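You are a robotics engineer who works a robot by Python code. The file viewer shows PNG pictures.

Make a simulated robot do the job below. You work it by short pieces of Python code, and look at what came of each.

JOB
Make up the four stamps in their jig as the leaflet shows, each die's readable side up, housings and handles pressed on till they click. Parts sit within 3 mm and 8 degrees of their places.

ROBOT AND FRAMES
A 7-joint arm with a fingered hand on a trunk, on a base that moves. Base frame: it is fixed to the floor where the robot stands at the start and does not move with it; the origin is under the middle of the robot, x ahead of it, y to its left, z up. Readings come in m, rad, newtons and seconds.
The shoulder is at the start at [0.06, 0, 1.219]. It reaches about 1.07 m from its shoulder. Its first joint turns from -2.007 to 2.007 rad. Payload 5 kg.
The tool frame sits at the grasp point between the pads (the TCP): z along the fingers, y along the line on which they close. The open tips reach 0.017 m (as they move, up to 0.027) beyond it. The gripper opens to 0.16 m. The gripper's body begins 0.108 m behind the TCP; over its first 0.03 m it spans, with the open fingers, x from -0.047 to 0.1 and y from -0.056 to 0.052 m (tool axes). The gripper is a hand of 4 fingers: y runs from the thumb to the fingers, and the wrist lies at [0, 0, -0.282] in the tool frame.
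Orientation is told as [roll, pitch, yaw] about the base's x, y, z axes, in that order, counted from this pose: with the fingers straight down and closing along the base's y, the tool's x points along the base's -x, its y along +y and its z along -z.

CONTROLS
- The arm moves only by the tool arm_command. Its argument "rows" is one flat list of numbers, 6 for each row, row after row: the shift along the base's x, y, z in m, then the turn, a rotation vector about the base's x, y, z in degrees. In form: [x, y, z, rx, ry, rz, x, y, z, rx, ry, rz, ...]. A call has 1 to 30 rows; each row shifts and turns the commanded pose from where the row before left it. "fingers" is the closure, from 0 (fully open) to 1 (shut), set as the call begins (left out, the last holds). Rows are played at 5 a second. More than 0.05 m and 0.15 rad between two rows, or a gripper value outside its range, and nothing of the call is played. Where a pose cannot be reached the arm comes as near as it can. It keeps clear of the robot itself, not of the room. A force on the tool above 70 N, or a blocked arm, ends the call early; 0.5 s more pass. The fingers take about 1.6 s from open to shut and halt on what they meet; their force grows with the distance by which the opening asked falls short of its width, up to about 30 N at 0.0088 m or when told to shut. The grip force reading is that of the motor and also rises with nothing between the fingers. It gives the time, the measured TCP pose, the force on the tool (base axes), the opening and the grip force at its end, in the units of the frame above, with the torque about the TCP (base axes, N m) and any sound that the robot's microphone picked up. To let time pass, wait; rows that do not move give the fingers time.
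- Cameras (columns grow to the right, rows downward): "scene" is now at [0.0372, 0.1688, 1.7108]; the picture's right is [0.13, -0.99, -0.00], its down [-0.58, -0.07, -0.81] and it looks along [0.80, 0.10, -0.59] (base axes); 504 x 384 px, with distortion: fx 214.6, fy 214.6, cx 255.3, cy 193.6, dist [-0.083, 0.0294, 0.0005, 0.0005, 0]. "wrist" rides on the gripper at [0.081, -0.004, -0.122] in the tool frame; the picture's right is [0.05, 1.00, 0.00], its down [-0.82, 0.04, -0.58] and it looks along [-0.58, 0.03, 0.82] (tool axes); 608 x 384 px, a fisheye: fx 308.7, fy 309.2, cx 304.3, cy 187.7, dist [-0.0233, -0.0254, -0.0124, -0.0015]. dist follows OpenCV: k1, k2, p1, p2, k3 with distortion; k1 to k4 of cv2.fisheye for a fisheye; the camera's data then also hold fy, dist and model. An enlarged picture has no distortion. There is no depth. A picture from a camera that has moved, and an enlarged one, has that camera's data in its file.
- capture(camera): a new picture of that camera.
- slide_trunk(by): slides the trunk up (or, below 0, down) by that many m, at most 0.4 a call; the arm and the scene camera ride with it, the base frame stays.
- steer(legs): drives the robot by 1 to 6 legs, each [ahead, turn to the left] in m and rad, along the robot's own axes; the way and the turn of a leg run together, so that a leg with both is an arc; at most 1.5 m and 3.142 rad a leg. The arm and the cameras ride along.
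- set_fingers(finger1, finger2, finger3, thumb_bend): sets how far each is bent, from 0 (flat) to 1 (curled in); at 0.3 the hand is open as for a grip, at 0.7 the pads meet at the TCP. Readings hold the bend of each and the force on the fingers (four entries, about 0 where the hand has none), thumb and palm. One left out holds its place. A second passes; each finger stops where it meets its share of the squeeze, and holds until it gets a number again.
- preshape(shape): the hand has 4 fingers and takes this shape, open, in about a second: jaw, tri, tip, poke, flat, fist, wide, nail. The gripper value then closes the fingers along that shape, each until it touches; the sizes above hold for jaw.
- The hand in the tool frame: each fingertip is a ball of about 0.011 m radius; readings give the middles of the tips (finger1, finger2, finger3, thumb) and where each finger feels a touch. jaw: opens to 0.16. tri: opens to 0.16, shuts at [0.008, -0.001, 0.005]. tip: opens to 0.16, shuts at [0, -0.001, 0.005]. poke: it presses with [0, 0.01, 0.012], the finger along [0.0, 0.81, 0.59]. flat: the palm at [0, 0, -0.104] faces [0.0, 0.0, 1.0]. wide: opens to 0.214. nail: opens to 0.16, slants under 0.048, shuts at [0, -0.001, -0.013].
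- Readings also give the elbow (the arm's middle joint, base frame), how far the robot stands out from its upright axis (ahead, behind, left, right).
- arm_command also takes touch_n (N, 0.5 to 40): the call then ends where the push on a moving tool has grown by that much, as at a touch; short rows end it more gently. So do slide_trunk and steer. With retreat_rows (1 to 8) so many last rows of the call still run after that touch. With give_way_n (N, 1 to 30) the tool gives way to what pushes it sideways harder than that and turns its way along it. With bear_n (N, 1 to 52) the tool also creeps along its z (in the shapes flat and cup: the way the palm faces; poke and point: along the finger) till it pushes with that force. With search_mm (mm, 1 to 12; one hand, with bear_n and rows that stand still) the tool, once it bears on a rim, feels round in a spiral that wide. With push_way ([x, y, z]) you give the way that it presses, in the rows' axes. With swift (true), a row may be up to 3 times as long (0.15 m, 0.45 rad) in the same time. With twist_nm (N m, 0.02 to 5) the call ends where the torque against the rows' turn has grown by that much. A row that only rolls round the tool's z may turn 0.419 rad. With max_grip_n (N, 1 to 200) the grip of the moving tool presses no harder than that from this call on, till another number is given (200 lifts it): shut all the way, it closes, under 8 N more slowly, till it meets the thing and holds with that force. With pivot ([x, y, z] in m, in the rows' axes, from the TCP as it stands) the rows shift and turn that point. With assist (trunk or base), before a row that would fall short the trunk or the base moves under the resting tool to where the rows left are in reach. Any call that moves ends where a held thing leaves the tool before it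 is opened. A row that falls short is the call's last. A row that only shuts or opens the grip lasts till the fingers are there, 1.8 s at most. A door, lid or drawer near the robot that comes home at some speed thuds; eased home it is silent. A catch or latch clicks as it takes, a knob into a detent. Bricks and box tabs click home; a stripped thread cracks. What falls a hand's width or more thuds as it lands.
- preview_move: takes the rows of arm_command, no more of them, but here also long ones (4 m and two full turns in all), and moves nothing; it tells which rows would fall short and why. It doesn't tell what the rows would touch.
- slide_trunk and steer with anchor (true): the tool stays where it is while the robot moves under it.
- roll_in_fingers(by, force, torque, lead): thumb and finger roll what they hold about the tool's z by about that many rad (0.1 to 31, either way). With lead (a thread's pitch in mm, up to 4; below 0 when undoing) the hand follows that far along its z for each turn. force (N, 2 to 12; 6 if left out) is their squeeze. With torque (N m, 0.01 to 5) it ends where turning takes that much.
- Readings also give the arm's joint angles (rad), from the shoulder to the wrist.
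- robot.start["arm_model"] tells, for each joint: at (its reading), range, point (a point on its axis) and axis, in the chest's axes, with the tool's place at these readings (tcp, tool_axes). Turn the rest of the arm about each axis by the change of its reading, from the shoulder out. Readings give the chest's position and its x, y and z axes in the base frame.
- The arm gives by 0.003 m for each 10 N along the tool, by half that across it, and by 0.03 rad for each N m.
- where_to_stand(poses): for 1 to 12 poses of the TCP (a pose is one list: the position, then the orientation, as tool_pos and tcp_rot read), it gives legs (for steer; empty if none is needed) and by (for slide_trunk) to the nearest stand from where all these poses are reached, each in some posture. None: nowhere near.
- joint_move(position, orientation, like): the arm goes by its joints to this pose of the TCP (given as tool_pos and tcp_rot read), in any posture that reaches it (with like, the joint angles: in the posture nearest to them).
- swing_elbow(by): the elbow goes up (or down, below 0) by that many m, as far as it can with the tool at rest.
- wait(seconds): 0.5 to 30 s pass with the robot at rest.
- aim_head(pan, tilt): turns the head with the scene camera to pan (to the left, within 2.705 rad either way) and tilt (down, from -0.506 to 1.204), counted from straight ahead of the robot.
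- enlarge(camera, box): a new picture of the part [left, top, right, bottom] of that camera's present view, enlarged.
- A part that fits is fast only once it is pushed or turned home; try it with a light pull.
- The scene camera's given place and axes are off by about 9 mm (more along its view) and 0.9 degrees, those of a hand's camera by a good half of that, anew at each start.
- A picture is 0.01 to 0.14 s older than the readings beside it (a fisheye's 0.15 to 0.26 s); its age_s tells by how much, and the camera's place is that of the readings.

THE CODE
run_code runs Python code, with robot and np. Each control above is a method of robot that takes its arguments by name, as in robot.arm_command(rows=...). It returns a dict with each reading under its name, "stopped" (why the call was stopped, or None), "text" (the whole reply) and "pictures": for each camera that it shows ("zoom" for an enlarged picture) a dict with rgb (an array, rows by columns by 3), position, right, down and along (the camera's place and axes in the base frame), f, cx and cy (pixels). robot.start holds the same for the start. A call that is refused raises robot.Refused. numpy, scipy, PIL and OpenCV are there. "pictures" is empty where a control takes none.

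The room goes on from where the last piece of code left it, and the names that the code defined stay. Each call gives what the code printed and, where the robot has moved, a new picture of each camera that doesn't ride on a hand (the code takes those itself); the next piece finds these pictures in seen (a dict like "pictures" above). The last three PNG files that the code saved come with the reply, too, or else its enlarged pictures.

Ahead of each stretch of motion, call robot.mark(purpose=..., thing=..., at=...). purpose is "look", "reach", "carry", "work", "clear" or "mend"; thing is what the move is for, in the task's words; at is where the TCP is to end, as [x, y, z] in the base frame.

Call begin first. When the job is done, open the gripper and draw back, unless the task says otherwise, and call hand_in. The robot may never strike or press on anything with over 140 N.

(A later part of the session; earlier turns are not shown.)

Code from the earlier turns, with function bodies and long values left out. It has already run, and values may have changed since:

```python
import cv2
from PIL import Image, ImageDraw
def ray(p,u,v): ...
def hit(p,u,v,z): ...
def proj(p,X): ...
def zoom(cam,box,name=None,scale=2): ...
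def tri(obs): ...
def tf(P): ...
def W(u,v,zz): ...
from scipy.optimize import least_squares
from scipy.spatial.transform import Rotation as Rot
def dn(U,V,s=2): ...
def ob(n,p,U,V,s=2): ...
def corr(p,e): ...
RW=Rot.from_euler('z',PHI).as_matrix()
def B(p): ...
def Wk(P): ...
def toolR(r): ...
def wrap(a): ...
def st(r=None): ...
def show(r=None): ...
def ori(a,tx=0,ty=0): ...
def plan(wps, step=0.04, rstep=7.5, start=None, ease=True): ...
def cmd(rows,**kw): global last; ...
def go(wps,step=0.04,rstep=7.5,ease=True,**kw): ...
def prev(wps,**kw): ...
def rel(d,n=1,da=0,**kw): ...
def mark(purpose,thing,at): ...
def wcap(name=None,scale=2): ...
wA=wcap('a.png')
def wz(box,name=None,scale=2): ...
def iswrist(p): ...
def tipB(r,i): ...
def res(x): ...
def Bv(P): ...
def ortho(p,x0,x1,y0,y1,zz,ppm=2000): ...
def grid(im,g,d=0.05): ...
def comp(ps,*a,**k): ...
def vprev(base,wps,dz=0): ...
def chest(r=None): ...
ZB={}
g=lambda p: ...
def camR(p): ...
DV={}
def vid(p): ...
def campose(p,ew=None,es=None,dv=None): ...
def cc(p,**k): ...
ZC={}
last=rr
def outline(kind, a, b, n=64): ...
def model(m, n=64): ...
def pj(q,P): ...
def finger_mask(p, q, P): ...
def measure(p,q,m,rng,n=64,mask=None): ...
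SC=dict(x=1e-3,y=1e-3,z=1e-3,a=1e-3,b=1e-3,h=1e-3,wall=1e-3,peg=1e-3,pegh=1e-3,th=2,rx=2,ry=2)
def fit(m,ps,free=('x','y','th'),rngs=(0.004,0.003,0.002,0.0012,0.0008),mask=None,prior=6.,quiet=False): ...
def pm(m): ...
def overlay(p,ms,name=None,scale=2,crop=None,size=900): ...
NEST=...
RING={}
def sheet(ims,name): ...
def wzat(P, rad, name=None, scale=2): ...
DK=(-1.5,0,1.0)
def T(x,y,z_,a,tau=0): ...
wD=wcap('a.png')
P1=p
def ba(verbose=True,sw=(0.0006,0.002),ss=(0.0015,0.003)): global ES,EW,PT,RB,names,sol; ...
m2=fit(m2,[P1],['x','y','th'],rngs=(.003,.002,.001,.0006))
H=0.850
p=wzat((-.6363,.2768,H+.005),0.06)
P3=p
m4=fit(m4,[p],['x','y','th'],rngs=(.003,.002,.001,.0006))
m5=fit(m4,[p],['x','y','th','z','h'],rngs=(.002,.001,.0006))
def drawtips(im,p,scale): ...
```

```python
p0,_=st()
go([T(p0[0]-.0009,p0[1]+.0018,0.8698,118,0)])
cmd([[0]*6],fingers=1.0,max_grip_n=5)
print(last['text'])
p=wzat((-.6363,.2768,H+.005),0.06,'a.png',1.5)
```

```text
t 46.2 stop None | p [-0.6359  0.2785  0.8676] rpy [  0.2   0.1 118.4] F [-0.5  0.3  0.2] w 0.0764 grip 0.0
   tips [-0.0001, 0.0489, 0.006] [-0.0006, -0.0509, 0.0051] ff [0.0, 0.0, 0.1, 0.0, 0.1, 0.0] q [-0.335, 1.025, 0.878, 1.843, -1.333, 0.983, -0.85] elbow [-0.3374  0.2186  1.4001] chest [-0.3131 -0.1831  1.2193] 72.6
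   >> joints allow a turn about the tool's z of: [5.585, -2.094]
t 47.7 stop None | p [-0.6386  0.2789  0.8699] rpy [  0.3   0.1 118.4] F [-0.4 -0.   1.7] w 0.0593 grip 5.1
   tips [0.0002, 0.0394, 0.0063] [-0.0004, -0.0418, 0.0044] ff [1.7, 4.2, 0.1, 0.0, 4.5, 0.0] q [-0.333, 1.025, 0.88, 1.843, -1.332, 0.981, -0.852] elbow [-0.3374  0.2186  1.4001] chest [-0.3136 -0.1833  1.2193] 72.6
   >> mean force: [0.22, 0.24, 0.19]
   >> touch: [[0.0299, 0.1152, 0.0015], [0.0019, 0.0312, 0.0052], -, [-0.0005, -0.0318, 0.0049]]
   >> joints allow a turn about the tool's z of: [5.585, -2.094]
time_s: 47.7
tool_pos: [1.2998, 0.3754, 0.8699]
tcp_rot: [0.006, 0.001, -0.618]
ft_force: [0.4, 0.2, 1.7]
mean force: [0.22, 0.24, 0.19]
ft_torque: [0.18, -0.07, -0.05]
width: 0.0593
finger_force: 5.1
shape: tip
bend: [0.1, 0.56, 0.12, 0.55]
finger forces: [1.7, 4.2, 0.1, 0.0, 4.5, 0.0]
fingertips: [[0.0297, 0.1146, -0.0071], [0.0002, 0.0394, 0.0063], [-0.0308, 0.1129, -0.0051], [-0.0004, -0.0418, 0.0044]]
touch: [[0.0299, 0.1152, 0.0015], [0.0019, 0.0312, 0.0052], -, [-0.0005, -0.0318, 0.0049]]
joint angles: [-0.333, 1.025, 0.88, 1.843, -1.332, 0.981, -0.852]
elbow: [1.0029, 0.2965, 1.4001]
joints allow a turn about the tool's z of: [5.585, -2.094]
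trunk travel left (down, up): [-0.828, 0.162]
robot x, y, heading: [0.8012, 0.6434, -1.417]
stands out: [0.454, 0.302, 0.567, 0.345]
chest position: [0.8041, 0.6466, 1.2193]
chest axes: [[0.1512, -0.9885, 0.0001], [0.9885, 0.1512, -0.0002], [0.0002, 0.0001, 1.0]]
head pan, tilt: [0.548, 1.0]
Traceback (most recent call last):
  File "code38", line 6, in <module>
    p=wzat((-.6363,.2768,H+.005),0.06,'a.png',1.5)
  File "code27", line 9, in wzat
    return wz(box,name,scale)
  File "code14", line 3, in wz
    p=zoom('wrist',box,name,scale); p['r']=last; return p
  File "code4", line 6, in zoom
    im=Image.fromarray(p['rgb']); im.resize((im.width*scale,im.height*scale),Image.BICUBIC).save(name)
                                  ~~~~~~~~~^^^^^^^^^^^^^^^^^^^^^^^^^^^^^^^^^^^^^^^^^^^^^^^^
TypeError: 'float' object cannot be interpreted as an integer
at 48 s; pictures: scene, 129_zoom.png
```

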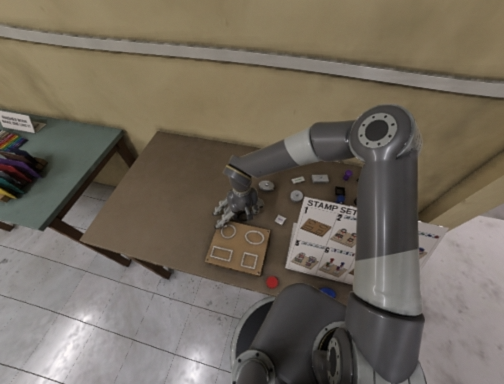

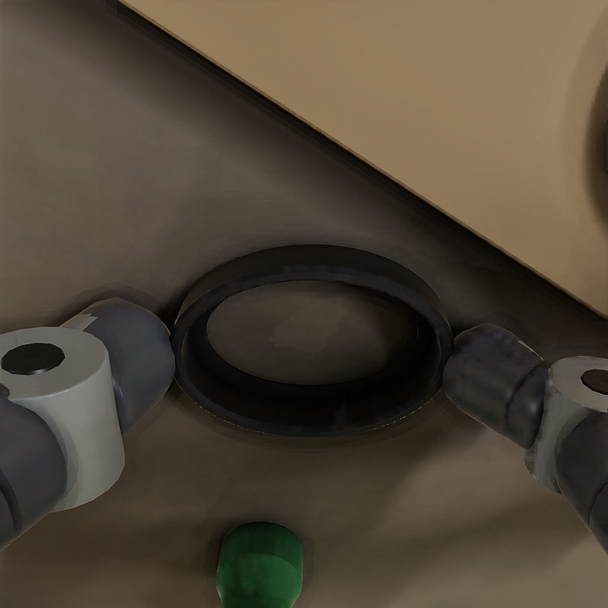

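```python
def zoom(cam,box,name=None,scale=2):
    r=robot.enlarge(camera=cam,box=[int(b) for b in box]); p=r['pictures']['zoom']
    if name:
        im=Image.fromarray(p['rgb']); im.resize((int(im.width*scale),int(im.height*scale)),Image.BICUBIC).save(name)
    return p
# filtered pose: commanded pose corrected by the noisy readings
EST=dict(p=np.array([-.6375,.2785,.8692]),v=np.full(3,.0007**2),R=ori(118.3),vr=.15**2)
def est_update(rows,r):
    rows=np.array(rows).reshape(-1,6); pm_,Rm=st(r)
    EST['p']=EST['p']+rows[:,:3].sum(0)@RW
    for w in rows: EST['R']=Rot.from_rotvec(w[3:]@RW,degrees=True)*EST['R']
    L=np.linalg.norm(rows[:,:3],axis=1).sum(); EST['v']=EST['v']+(.0001+.0006*min(L/.3,1))**2; EST['vr']+=.04**2
    if r['stopped']:
        EST['v']=EST['v']+(np.abs(rows[:,:3]@RW).sum(0))**2; EST['vr']+=np.abs(rows[:,3:]).sum()**2
    e=pm_-EST['p']; EST['v']=np.where(np.abs(e)>.004,EST['v']+e**2*4,EST['v'])
    k=EST['v']/(EST['v']+.001**2); EST['p']=EST['p']+k*e; EST['v']=EST['v']*(1-k)
    er=(Rm*EST['R'].inv()).as_rotvec(degrees=True)
    if np.linalg.norm(er)>1: EST['vr']+=4
    k=EST['vr']/(EST['vr']+.18**2); EST['R']=Rot.from_rotvec(k*er,degrees=True)*EST['R']; EST['vr']*=1-k
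    r['raw']=(r['tool_pos'],r['tcp_rot']); r['tool_pos']=list(B(EST['p'])); r['tcp_rot']=list((Rot.from_matrix(RW)*EST['R']).as_euler('xyz')); r['e']=e
def cmd(rows,**kw):
    global last
    rows=np.array(rows,float).reshape(-1,6)
    for i in range(0,len(rows),30):
        last=robot.arm_command(rows=[float(round(x,6)) for x in rows[i:i+30].ravel()],**kw); est_update(rows[i:i+30],last)
        if last['stopped']: break
    show(); return last
def other(r):
    global last
    last=r; est_update(np.zeros(6),r); show()
def show(r=None):
    r=r or last; p,Rw=st(r); x,y,h=r['robot x, y, heading']
    print('t',r['time_s'],'| p',p,'e',np.round(r.get('e',np.zeros(3))*1e3,1),'rpy',np.round(Rw.as_euler('xyz',degrees=True),1),'F',np.round(np.array(r['ft_force'])@RW,1),'w',r['width'],'grip',r['finger_force'])
    print('   tips',r['fingertips'][1],r['fingertips'][3],'idle',r['fingertips'][0],'ff',r['finger forces'],'q',r['joint angles'],'elbow',np.round(Wk(r['elbow']),2),'chest z',r['chest position'][2])
    known={'stopped','text','time_s','tool_pos','tcp_rot','ft_force','ft_torque','width','finger_force','shape','bend','finger forces','fingertips','joint angles','elbow','trunk travel left (down, up)','robot x, y, heading','stands out','chest position','chest axes','head pan, tilt','pictures',"joints allow a turn about the tool's z of"}
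    for l in r['text'].split('\n'):
        if l.split(':')[0] not in known: print('   >>',l)
last['tool_pos']=list(B(EST['p']))
for k in NEST:
    NEST[k]['z']=0.868; NEST[k]['h']=.0049
    fr=['x','y','a','wall']+(['b'] if NEST[k]['b'] else [])+(['th'] if k!='ro' else [])
    NEST[k]=fit(NEST[k],[ZB['a'],ZC['a']],fr,rngs=(.004,.003,.002,.0015,.001))
n=NEST['ov']
mark('carry','oval ring',(n['x'],n['y'],0.889))
go([T(-.6375,.2785,0.895,118.3),T(-.62,.255,0.917,110),T(n['x']-.005,n['y']+.006,0.915,89),T(n['x'],n['y'],0.903,86.9)],step=0.025,rstep=6)
P4=wzat((n['x'],n['y'],0.88),0.065,'a.png')
```

```text
{'x': -568.46, 'y': 96.15, 'z': 868.0, 'h': 4.9, 'th': -0.5, 'a': 52.18, 'b': 0, 'wall': 4.81, 'n': 261, 'med': 0.3}
{'x': -675.51, 'y': 97.15, 'z': 868.0, 'h': 4.9, 'th': -0.51, 'a': 76.21, 'b': 42.32, 'wall': 4.93, 'n': 175, 'med': 0.09}
{'x': -570.66, 'y': 188.27, 'z': 868.0, 'h': 4.9, 'th': -0.3, 'a': 74.1, 'b': 54.35, 'wall': 4.8, 'n': 262, 'med': 0.41}
{'x': -677.73, 'y': 189.4, 'z': 868.0, 'h': 4.9, 'th': 0, 'a': 58.3, 'b': 0, 'wall': 4.97, 'n': 260, 'med': 0.31}
t 50.0 | p [-0.5705  0.1876  0.9031] e [ 0.3 -1.6  0.2] rpy [-0.4 -0.  86.8] F [-0.1 -0.3 -0.1] w 0.0593 grip 5.3
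   tips [0.0002, 0.0394, 0.0063] [-0.0004, -0.0418, 0.0044] idle [0.0294, 0.1003, 0.0025] ff [0.1, 4.4, 0.0, 0.1, 4.4, 0.0] q [-0.237, 0.782, 0.911, 2.215, -1.276, 0.812, -0.11] elbow [-0.31  0.17  1.48] chest z 1.2188
   >> touch: [-, [0.0024, 0.0305, 0.0054], -, [0.0003, -0.032, 0.005]]
at 50 s; pictures: scene, a.png
```

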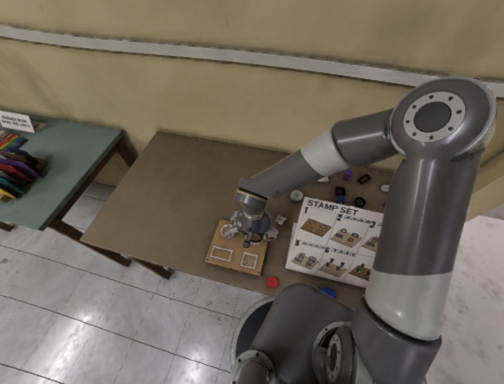

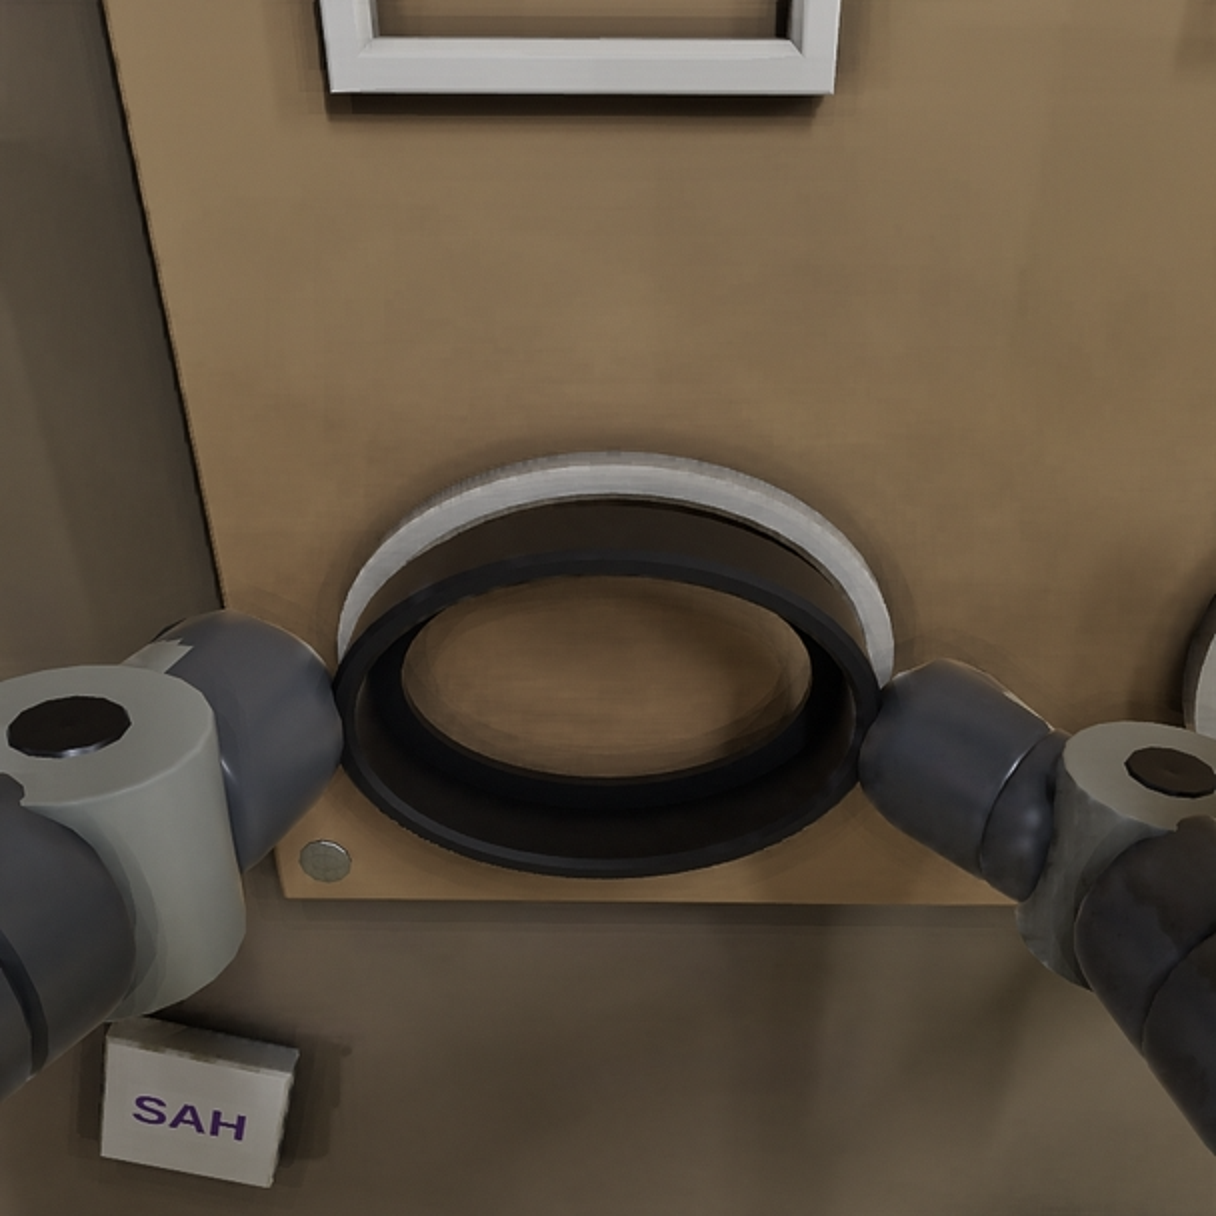

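```python
def hullmask(q,occ,grow=0.0012):
    Hs=[]
    for m in occ:
        P,_=outline(m['kind'],m['a']+2*grow,(m['b'] or m['a'])+2*grow,48)
        if m['kind']=='r': P=np.array([[1,1],[1,-1],[-1,1],[-1,-1]])*[m['a']/2+grow,(m['b'] or m['a'])/2+grow]
        R=ori(m['th'],m.get('rx',0),m.get('ry',0)).as_matrix(); c=np.array([m['x'],m['y'],m['z']])
        X=np.r_[np.c_[P,np.zeros(len(P))],np.c_[P,np.full(len(P),m['h'])]]@R.T+c
        if (((Bv(X)-q['position'])@q['along'])<0.01).any(): continue
        Hs.append(cv2.convexHull(pj(q,X).astype(np.float32)))
    def f(P):
        uv=pj(q,P); ok=((Bv(P)-q['position'])@q['along'])>0.02
        for h in Hs: ok&=np.array([cv2.pointPolygonTest(h,(float(u),float(v)),False)<0 for u,v in uv])
        return ok
    return f
def fitcam(ps,ms,occ=(),rngs=(.004,.003,.002,.001,.0007),sp=.001,sr=.003):
    v=vid(ps[0]); dv=DV.get(v,np.zeros(6)).copy(); sc=np.r_[[sp]*3,[sr]*3]
    E=[model(m) for m in ms]
    for rng in rngs:
        Ms=[]
        for p in ps:
            q=cc(p,dv=dv); mk=hullmask(q,occ); Ms.append([measure(p,q,m,rng,mask=mk) for m in ms])
        def f(x):
            out=[]
            for p,Mp in zip(ps,Ms):
                q=cc(p,dv=x*sc)
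                for e,M in zip(E,Mp):
                    for k,ii,tg,nn,w in M:
                        if len(ii): out.append(((pj(q,e[k][0][ii])-tg)*nn).sum(1)*w*0.7)
            return np.concatenate(out+[x])
        s=least_squares(f,dv/sc,loss='cauchy',f_scale=max(0.8,rng*500)); dv=s.x*sc
    DV[v]=dv; print('cam dv mm',dv[:3]@RW*1e3,'mrad',dv[3:]@RW*1e3,'n',len(s.fun),'med',np.median(np.abs(s.fun)).round(2))
    return dv
def truepose(r=None):
    r=r or last; p,Rw=st(r); dv=DV.get(('w',r['time_s']),np.zeros(6))
    return p+dv[:3]@RW,Rot.from_rotvec(dv[3:]@RW)*Rw
P5=wz([130,0,480,130]); P4=wzat((n['x'],n['y'],0.88),0.065)
held=dict(RING['ov']); held.update(x=-.5705,y=.1876,z=.9031-.0195,th=-.3,rx=0.,ry=0.,h=.0118)
NE=[dict(v,edges=[('ot','all',1),('it','all',1)]) for v in NEST.values()]
fitcam([P4,P5],NE,[held])
held=fit(held,[P4],['x','y','z','th'],rngs=(.003,.002,.001,.0006))
h2=fit(held,[P4],['x','y','z','th','rx','ry'],rngs=(.002,.001,.0006))
overlay(P4,NE+[held],'a.png'); overlay(P5,NE+[held],'b.png'); print(truepose()[0])
```

```text
cam dv mm [-0.5314 -3.0167 -0.1113] mrad [ 0.1225  0.6999 -1.6911] n 404 med 0.31
{'x': -570.32, 'y': 182.84, 'z': 887.09, 'h': 11.8, 'th': 2.06, 'a': 64.24, 'b': 44.08, 'wall': 3.0, 'n': 53, 'med': 0.32, 'rx': 0.0, 'ry': 0.0}
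{'x': -570.34, 'y': 183.25, 'z': 886.47, 'h': 11.8, 'th': 0.78, 'a': 64.24, 'b': 44.08, 'wall': 3.0, 'n': 56, 'med': 0.17, 'rx': 2.51, 'ry': -1.71}
[-0.5711  0.1846  0.903 ]
at 50 s; pictures: a.png, b.png
```

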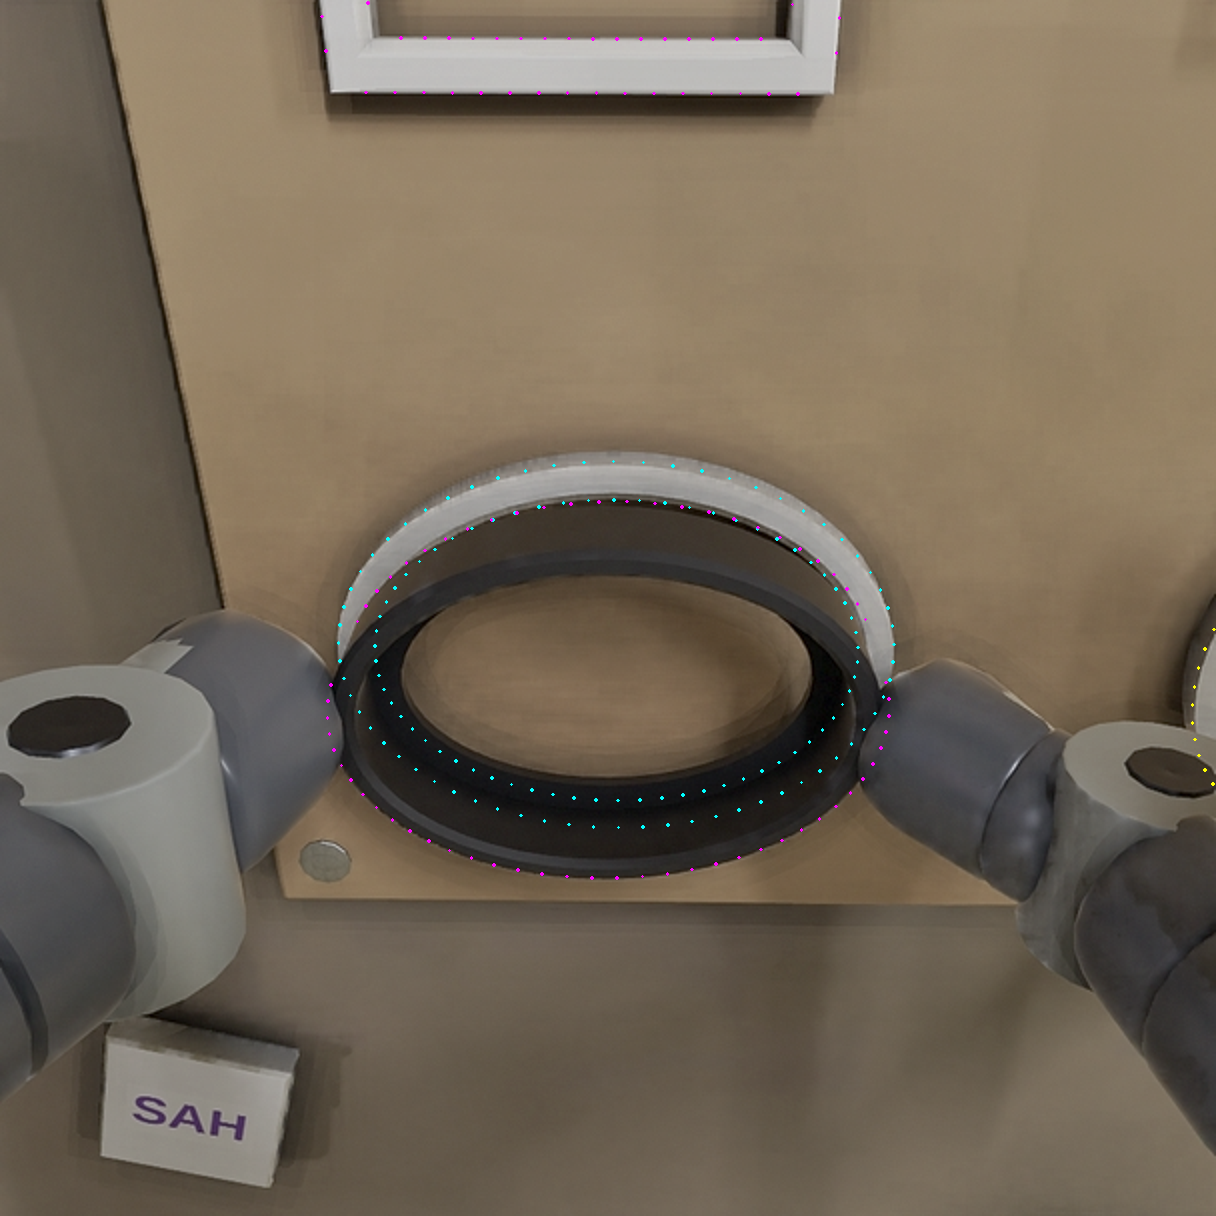

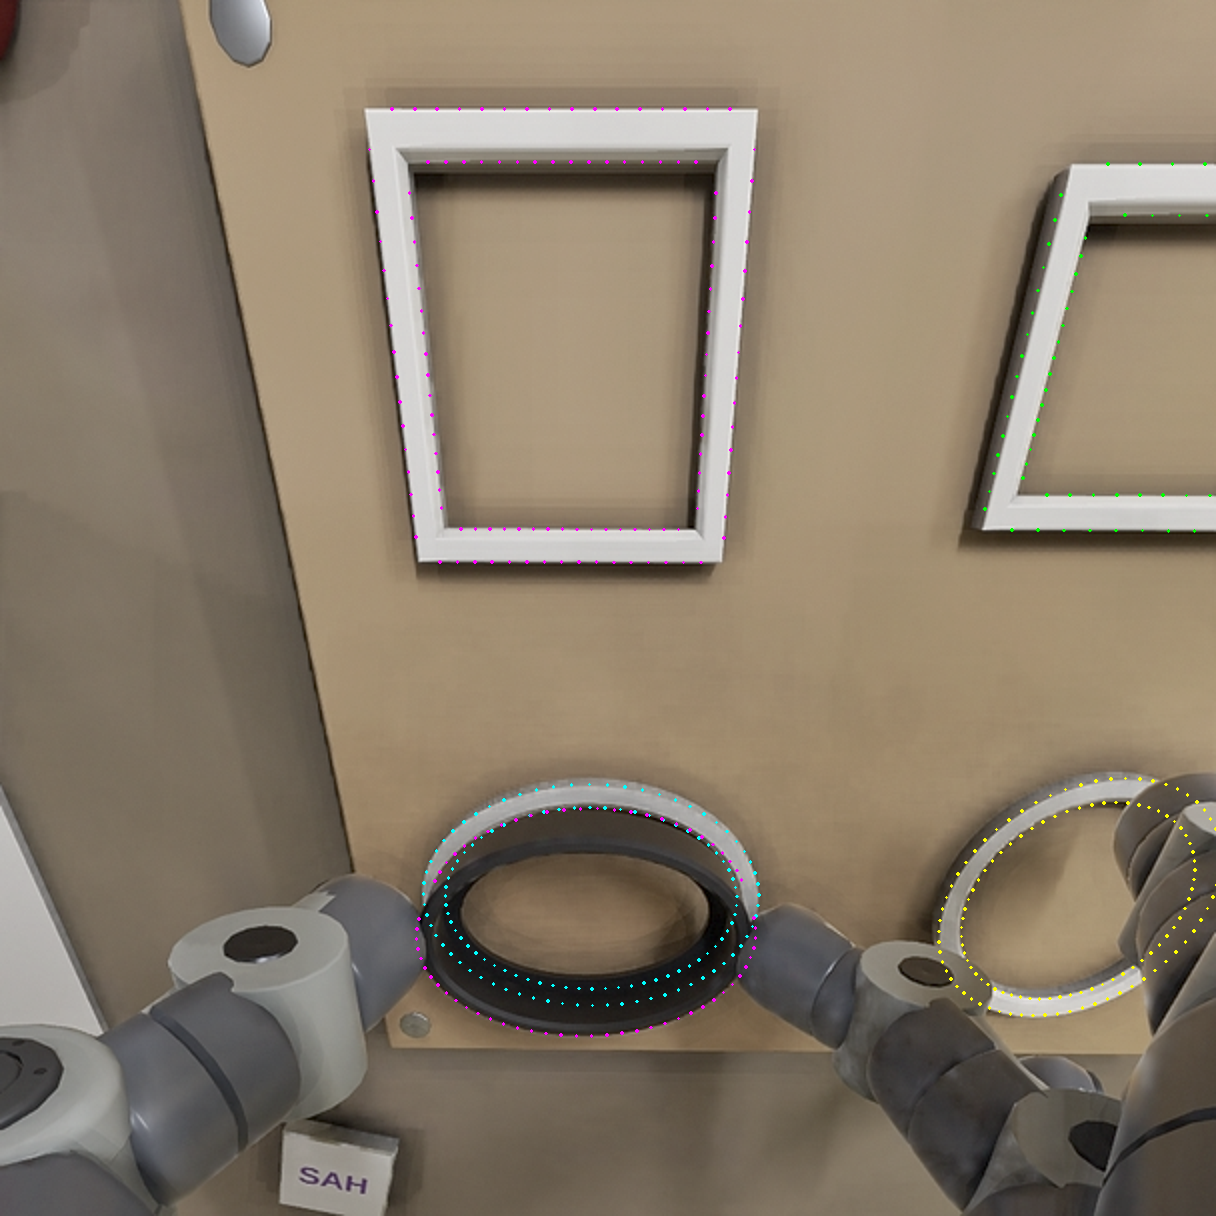

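```python
def model(m,n=64):
    R=ori(m['th'],m.get('rx',0),m.get('ry',0)).as_matrix(); c=np.array([m['x'],m['y'],m['z']]); out=[]
    a,b=m['a'],(m['b'] if m.get('b') else m['a'])
    for which,vis,pol in m['edges']:
        if isinstance(which,tuple):
            w,zz,sg=[m[k] if isinstance(k,str) else k for k in which[:3]]
            P,N=outline(m['kind'],a-2*w,b-2*w,n) if len(which)==3 else outline('e',w,w,n//2)
            N=N*sg
        else:
            w=m.get('wall',0) if which[0]=='i' else 0
            P,N=outline(m['kind'],a-2*w,b-2*w,n); zz=m['h'] if which[1]=='t' else 0
            if which[0]=='i': N=-N
        out.append((np.c_[P,np.full(len(P),zz)]@R.T+c,np.c_[N,np.zeros(len(P))]@R.T,vis,pol))
    return out
for i in range(1,9): SC['w%d'%i]=1e-3; SC['h%d'%i]=1e-3
g=dict(m5); g.update(w1=.003,h1=.011,w2=.0065,h2=0.,w3=0.,h3=.011,hs=.011,rx=0.,ry=0.); SC['hs']=1e-3
g['edges']=[((0,'hs',1),'back',DK),((0,0.0,1),'front',-1),(('w1','h1',-1),'back',DK),(('w2',0.,-1),'front',DK),((0,'hs',1),'front',DK)]
g=fit(g,[P3],['x','y','th','hs','w1','h1','w2','a','b'],rngs=(.002,.0012,.0008,.0005))
a=overlay(P3,[g],crop=1.15,size=1000)
P6=wzat((-.5705,.184,0.89),0.04)
held=dict(g); held.update(x=-.5705,y=.185,z=.8845,th=0.)
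h1=fit(held,[P6],['x','y','th','z'],rngs=(.002,.0012,.0008,.0005))
h2=fit(h1,[P6],['x','y','th','z','rx','ry'],rngs=(.0012,.0008,.0005))
a.save('a.png'); overlay(P6,[h2],'b.png',crop=1.1,size=1100)
```

```text
{'x': -636.44, 'y': 279.03, 'z': 851.1, 'h': 11.92, 'th': 30.99, 'a': 63.94, 'b': 43.62, 'wall': 3.0, 'n': 137, 'med': 0.19, 'w1': 5.56, 'h1': 6.85, 'w2': 6.96, 'h2': 0.0, 'w3': 0.0, 'h3': 11.0, 'hs': 12.49, 'rx': 0.0, 'ry': 0.0}
{'x': -570.06, 'y': 183.45, 'z': 885.94, 'h': 11.92, 'th': 1.03, 'a': 63.94, 'b': 43.62, 'wall': 3.0, 'n': 129, 'med': 0.36, 'w1': 5.56, 'h1': 6.85, 'w2': 6.96, 'h2': 0.0, 'w3': 0.0, 'h3': 11.0, 'hs': 12.49, 'rx': 0.0, 'ry': 0.0}
{'x': -570.06, 'y': 183.17, 'z': 886.39, 'h': 11.92, 'th': 2.29, 'a': 63.94, 'b': 43.62, 'wall': 3.0, 'n': 133, 'med': 0.31, 'w1': 5.56, 'h1': 6.85, 'w2': 6.96, 'h2': 0.0, 'w3': 0.0, 'h3': 11.0, 'hs': 12.49, 'rx': -0.36, 'ry': 1.18}
at 50 s; pictures: a.png, b.png
```

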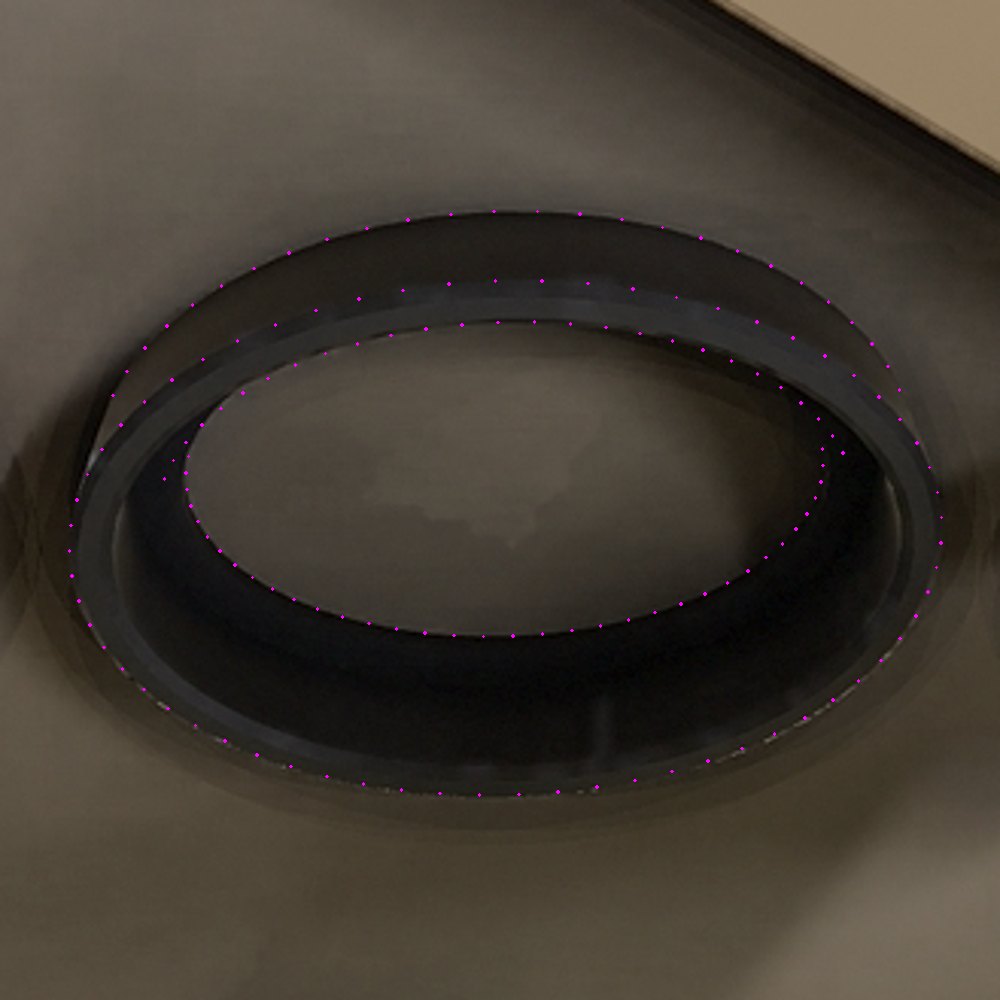

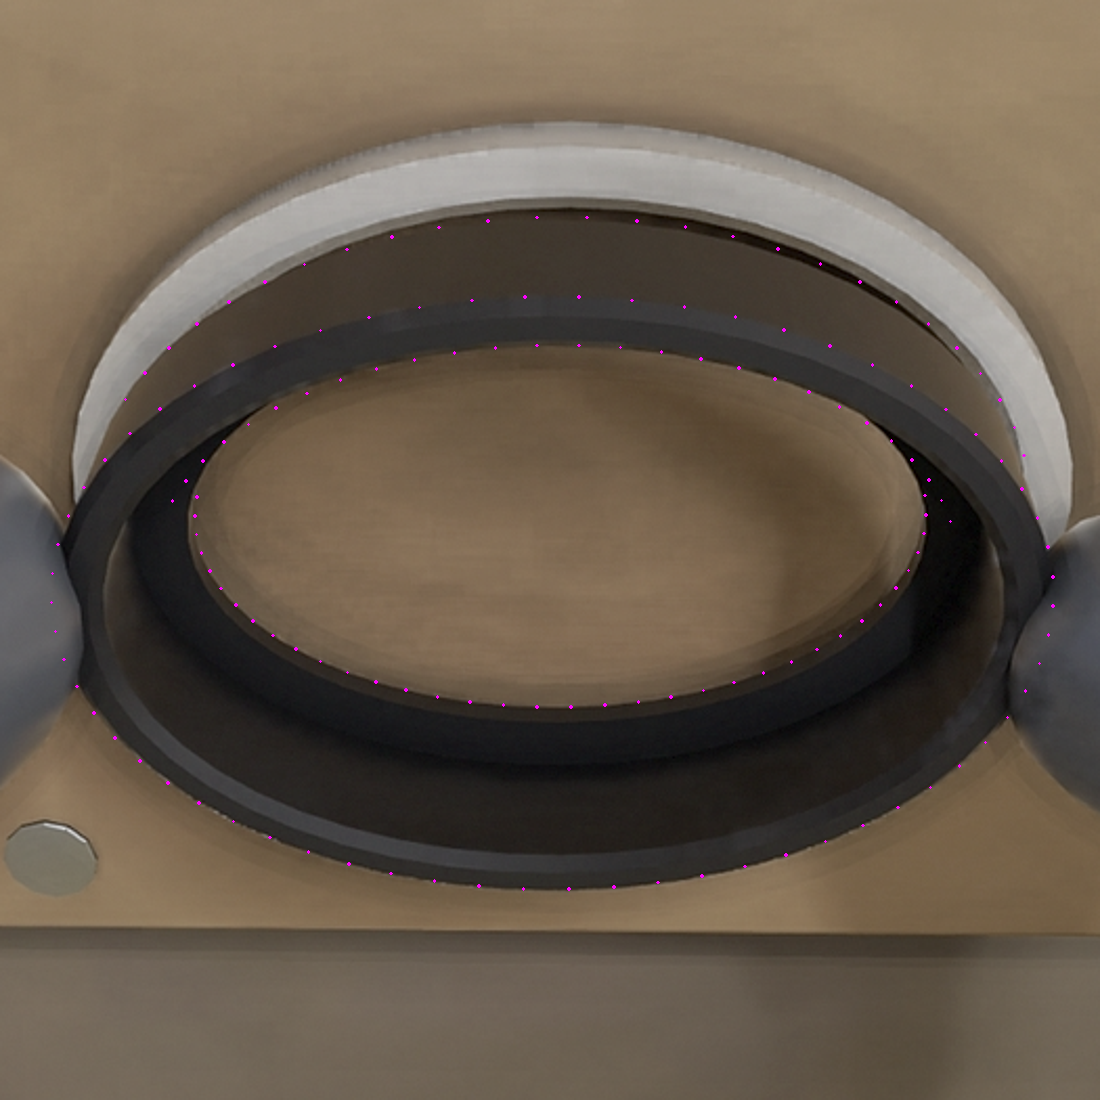

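```python
def moveheld(h,d,da=0,n=2,**kw):
    # shift the held part by d and turn it about its own middle; returns the moved model
    p,_=truepose(); off=np.array([h['x'],h['y'],h['z']])-p
    dd=np.array(d,float)-(Rot.from_euler('z',da,degrees=True).apply(off)-off)
    rel(dd,n,da,**kw); h=dict(h); h['x']+=d[0]; h['y']+=d[1]; h['z']+=d[2]; h['th']+=da; return h
held=moveheld(h1,(-.0006,.005,-.0095),-1.6,2)
def look_jig(held,occ=(),ms=None,rad=0.045):
    c=(held['x'],held['y'],held['z']+.004); pa=wz([130,0,480,130]); pb=wzat(c,0.07); pc=wzat(c,rad)
    fitcam([pa,pb],ms or NE,[held]+list(occ)); return pa,pb,pc
pa,pb,pc=look_jig(held)
h1=fit(held,[pc],['x','y','th','z'],rngs=(.002,.0012,.0008,.0005))
overlay(pc,[h1,NE[2]],'a.png'); print(truepose()[0])
```

```text
t 50.7 | p [-0.571   0.1926  0.8935] e [ 0.2 -0.2 -0.3] rpy [-0.4 -0.  85.3] F [-0.4  0.6 -0.7] w 0.0593 grip 4.8
   tips [0.0002, 0.0394, 0.0063] [-0.0004, -0.0418, 0.0044] idle [0.0294, 0.1003, 0.0025] ff [0.1, 4.3, 0.0, 0.1, 4.3, 0.1] q [-0.255, 0.805, 0.881, 2.196, -1.292, 0.801, -0.082] elbow [-0.31  0.17  1.47] chest z 1.2188
   >> touch: [-, [0.0017, 0.0312, 0.0063], -, [0.0, -0.0314, 0.0055]]
cam dv mm [ 0.0061 -2.117   0.1957] mrad [2.313  0.2933 1.1358] n 418 med 0.34
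{'x': -570.02, 'y': 189.42, 'z': 876.65, 'h': 11.92, 'th': -0.38, 'a': 63.94, 'b': 43.62, 'wall': 3.0, 'n': 119, 'med': 0.32, 'w1': 5.56, 'h1': 6.85, 'w2': 6.96, 'h2': 0.0, 'w3': 0.0, 'h3': 11.0, 'hs': 12.49, 'rx': 0.0, 'ry': 0.0}
[-0.571   0.1905  0.8937]
at 51 s; pictures: scene, a.png
```

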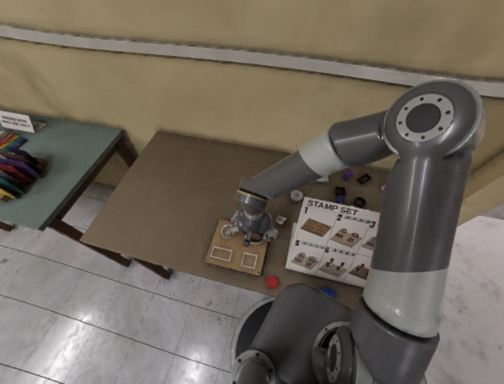

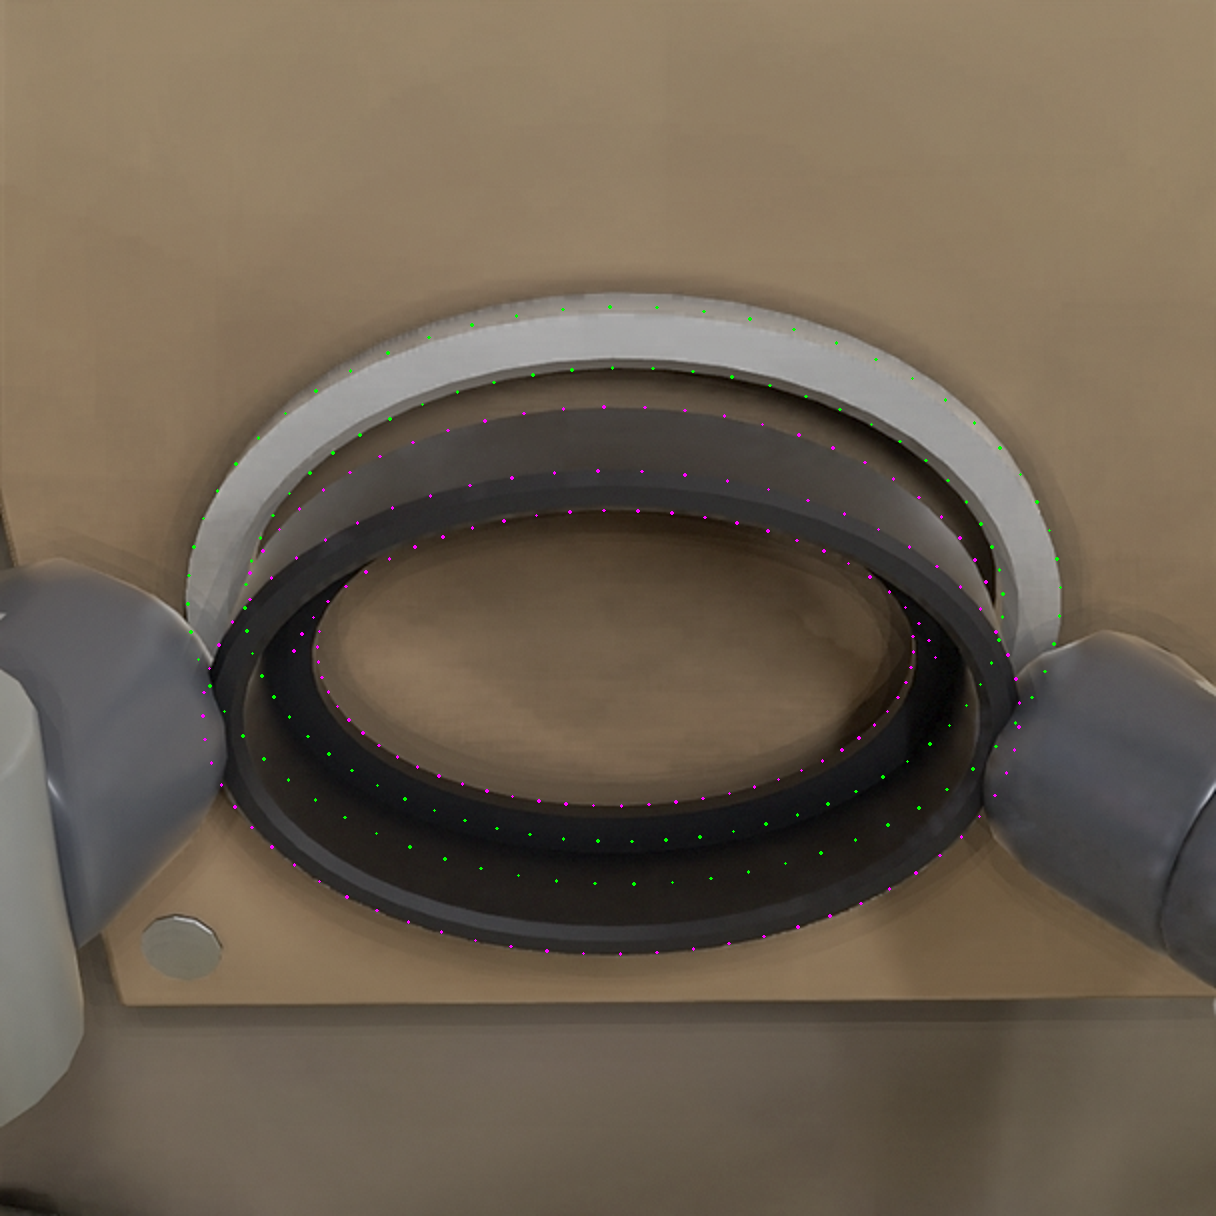

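```python
held=dict(h1); z0=st()[0][2]
cmd([np.r_[RW@[-.0005,-.0008,-.001],0,0,0]]+[np.r_[0,0,-.001,0,0,0]]*8,touch_n=1.5)
held['x']-=.0005; held['y']-=.0008; held['z']+=st()[0][2]-z0
pa,pb,pc=look_jig(held)
h1=fit(held,[pc],['x','y','th','z'],rngs=(.002,.0012,.0008,.0005))
overlay(pc,[h1,NE[2]],'a.png'); print(truepose()[0])
```

```text
t 52.7 | p [-0.5715  0.1921  0.8882] e [0.1 0.6 3.7] rpy [-0.4 -0.  85.2] F [-0.5 -0.3  1.1] w 0.0593 grip 5.4
   tips [0.0002, 0.039, 0.0062] [0.0001, -0.0428, 0.0033] idle [0.0294, 0.1003, 0.0025] ff [0.0, 5.3, 0.0, 0.0, 4.9, 0.0] q [-0.265, 0.813, 0.869, 2.194, -1.3, 0.791, -0.059] elbow [-0.31  0.18  1.47] chest z 1.2188
   >> touch: [-, [0.0019, 0.0312, 0.0072], -, [-0.0013, -0.0314, 0.0047]]
   >> stopped in row 7: the force on the tool changed by as much as was asked; the commanded pose now lies on the row's line, as far along as the tool got
cam dv mm [-0.5213 -1.4176 -1.2253] mrad [ 0.7043  3.4565 -5.3174] n 349 med 0.33
{'x': -570.87, 'y': 189.9, 'z': 868.92, 'h': 11.92, 'th': -1.29, 'a': 63.94, 'b': 43.62, 'wall': 3.0, 'n': 114, 'med': 0.53, 'w1': 5.56, 'h1': 6.85, 'w2': 6.96, 'h2': 0.0, 'w3': 0.0, 'h3': 11.0, 'hs': 12.49, 'rx': 0.0, 'ry': 0.0}
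[-0.572   0.1907  0.8869]
at 53 s; pictures: scene, a.png
```

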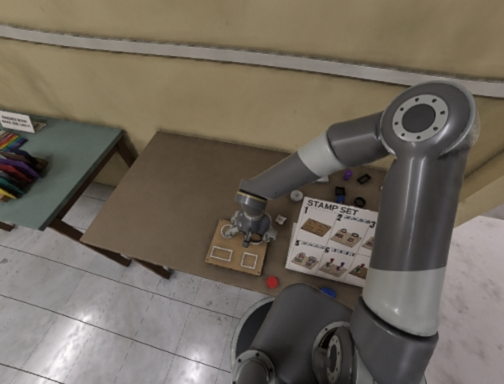

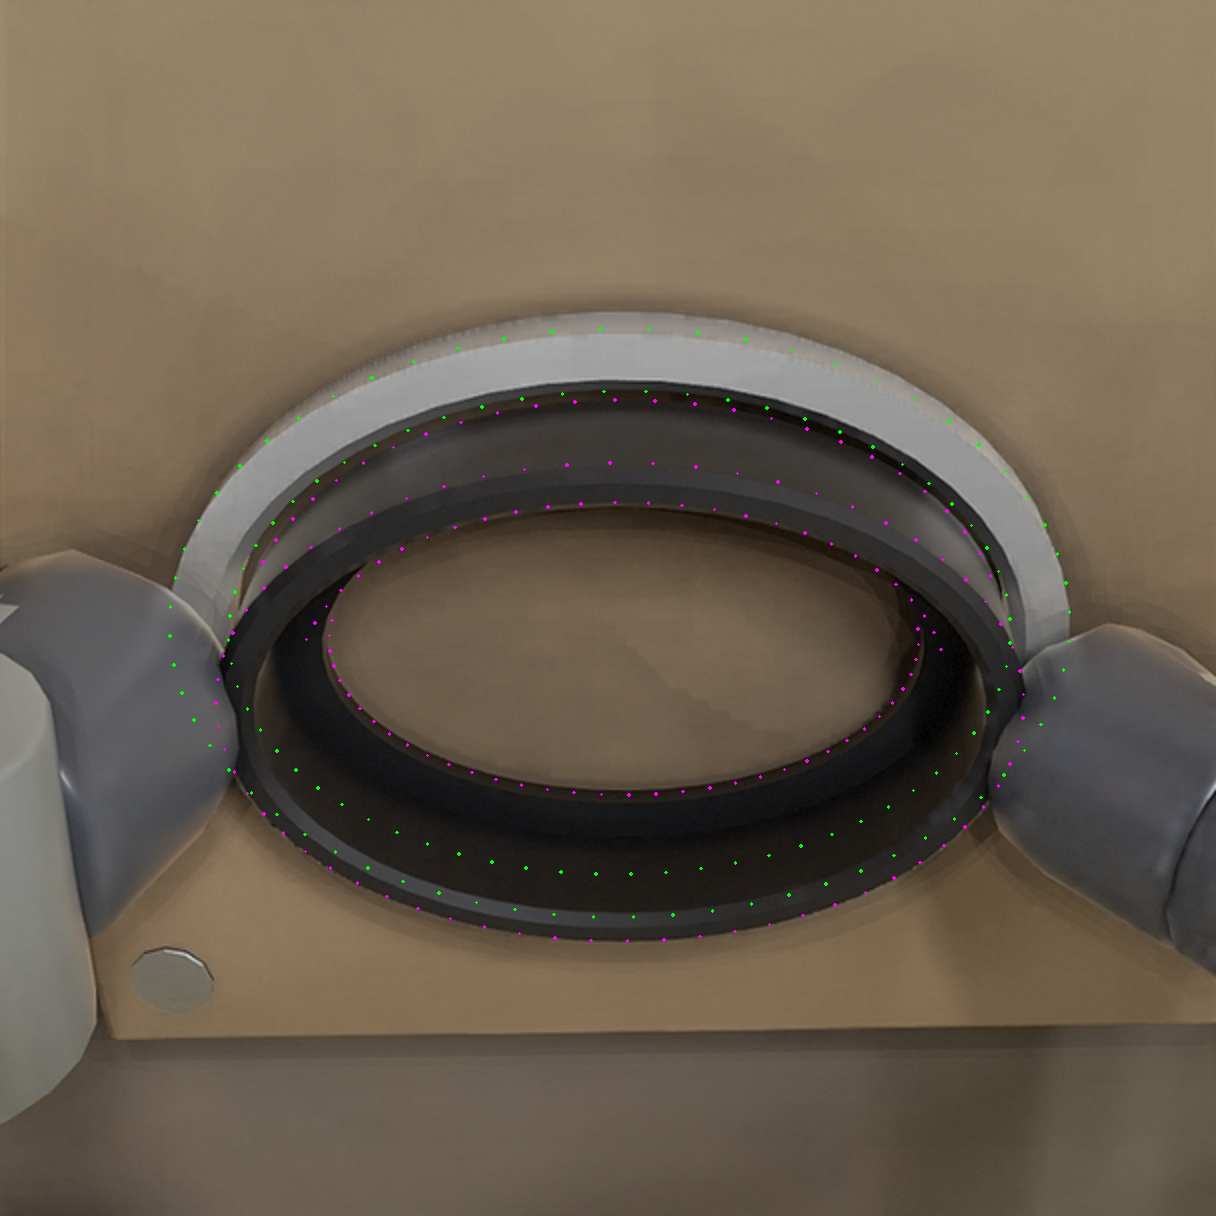

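```python
mark('clear','oval ring',(-.571,.195,0.92))
cmd([[0]*6],fingers=0.56)
rel((0,0.002,0.03),3)
pa,pb,pc=look_jig(dict(h1,z=.868))
h2=fit(dict(h1,z=.868,x=-.5707,y=.1885,edges=[e for i,e in enumerate(h1['edges']) if i!=1]),[pc],['x','y','th','z','rx','ry'],rngs=(.002,.0012,.0008,.0005))
overlay(pc,[h2],'a.png')
def tooltri(p,U,V,x):
    o,d=ray(cc(p,dv=np.zeros(6)),*dn(U,V)); R=toolR(p['r']); o=R.T@(o-p['r']['tool_pos']); d=R.T@d; return o+d*(x-o[0])/d[0]
print('tip mode',wD['r']['fingertips'])
for n_,U,V,x in [('fDIP',881,353,.011),('fPIP',980,480,.013),('tDIP',325,327,.013),('tPIP',175,437,.016),('iDIP',1104,292,.041),('iPIP',1110,363,.043)]: print(n_,tooltri(wD,U,V,x))
print('nail mode',wA['r']['fingertips'])
for n_,U,V,x in [('fDIP',874,370,.011),('tDIP',306,332,.013),('tPIP',163,441,.016),('iDIP',1089,282,.041),('iPIP',1098,356,.043)]: print(n_,tooltri(wA,U,V,x))
```

```text
t 54.0 | p [-0.5715  0.1922  0.888 ] e [-0.1  0.4 -0.3] rpy [-0.4 -0.  85.2] F [ 0.   0.3 -0.5] w 0.0697 grip 0.1
   tips [-0.0006, 0.0452, 0.0055] [-0.0001, -0.0469, 0.0034] idle [0.0291, 0.1196, -0.0108] ff [0.0, 0.0, 0.0, 0.1, 0.1, 0.0] q [-0.267, 0.815, 0.867, 2.192, -1.3, 0.792, -0.059] elbow [-0.31  0.17  1.46] chest z 1.2188
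   >> mean force: [-0.15, 0.18, 0.2]
t 55.1 | p [-0.5715  0.194   0.9178] e [ 0.2 -0.8 -0.7] rpy [-0.4 -0.  85.2] F [-0.3  0.  -1. ] w 0.0698 grip 0.1
   tips [-0.0006, 0.0452, 0.0055] [-0.0001, -0.0469, 0.0034] idle [0.0301, 0.1244, -0.0148] ff [0.0, 0.0, 0.1, 0.0, 0.0, 0.0] q [-0.215, 0.757, 0.935, 2.199, -1.227, 0.836, -0.14] elbow [-0.3   0.16  1.48] chest z 1.2188
cam dv mm [ 0.4997 -2.0523 -0.9382] mrad [ 0.8843  3.8603 -3.9634] n 460 med 0.26
{'x': -571.02, 'y': 189.61, 'z': 867.36, 'h': 11.92, 'th': -2.32, 'a': 63.94, 'b': 43.62, 'wall': 3.0, 'n': 123, 'med': 0.18, 'w1': 5.56, 'h1': 6.85, 'w2': 6.96, 'h2': 0.0, 'w3': 0.0, 'h3': 11.0, 'hs': 12.49, 'rx': 0.27, 'ry': -0.97}
tip mode [[0.03, 0.1246, -0.0143], [0.0003, 0.0481, 0.0062], [-0.0297, 0.125, -0.0152], [0.0005, -0.0499, 0.0034]]
fDIP [ 0.011   0.0615 -0.0168]
fPIP [ 0.013   0.0655 -0.0586]
tDIP [ 0.013  -0.0567 -0.0194]
tPIP [ 0.016  -0.0703 -0.06  ]
iDIP [ 0.041   0.1048 -0.0343]
iPIP [ 0.043   0.0741 -0.0666]
nail mode [[0.0298, 0.1214, -0.0113], [-0.0007, 0.0336, -0.0111], [-0.0294, 0.1204, -0.0113], [0.0002, -0.0358, -0.0139]]
fDIP [ 0.011   0.0571 -0.0236]
tDIP [ 0.013  -0.0604 -0.0215]
tPIP [ 0.016  -0.0724 -0.0613]
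iDIP [ 0.041   0.1025 -0.0305]
iPIP [ 0.043   0.0723 -0.065 ]
at 55 s; pictures: scene, a.png
```

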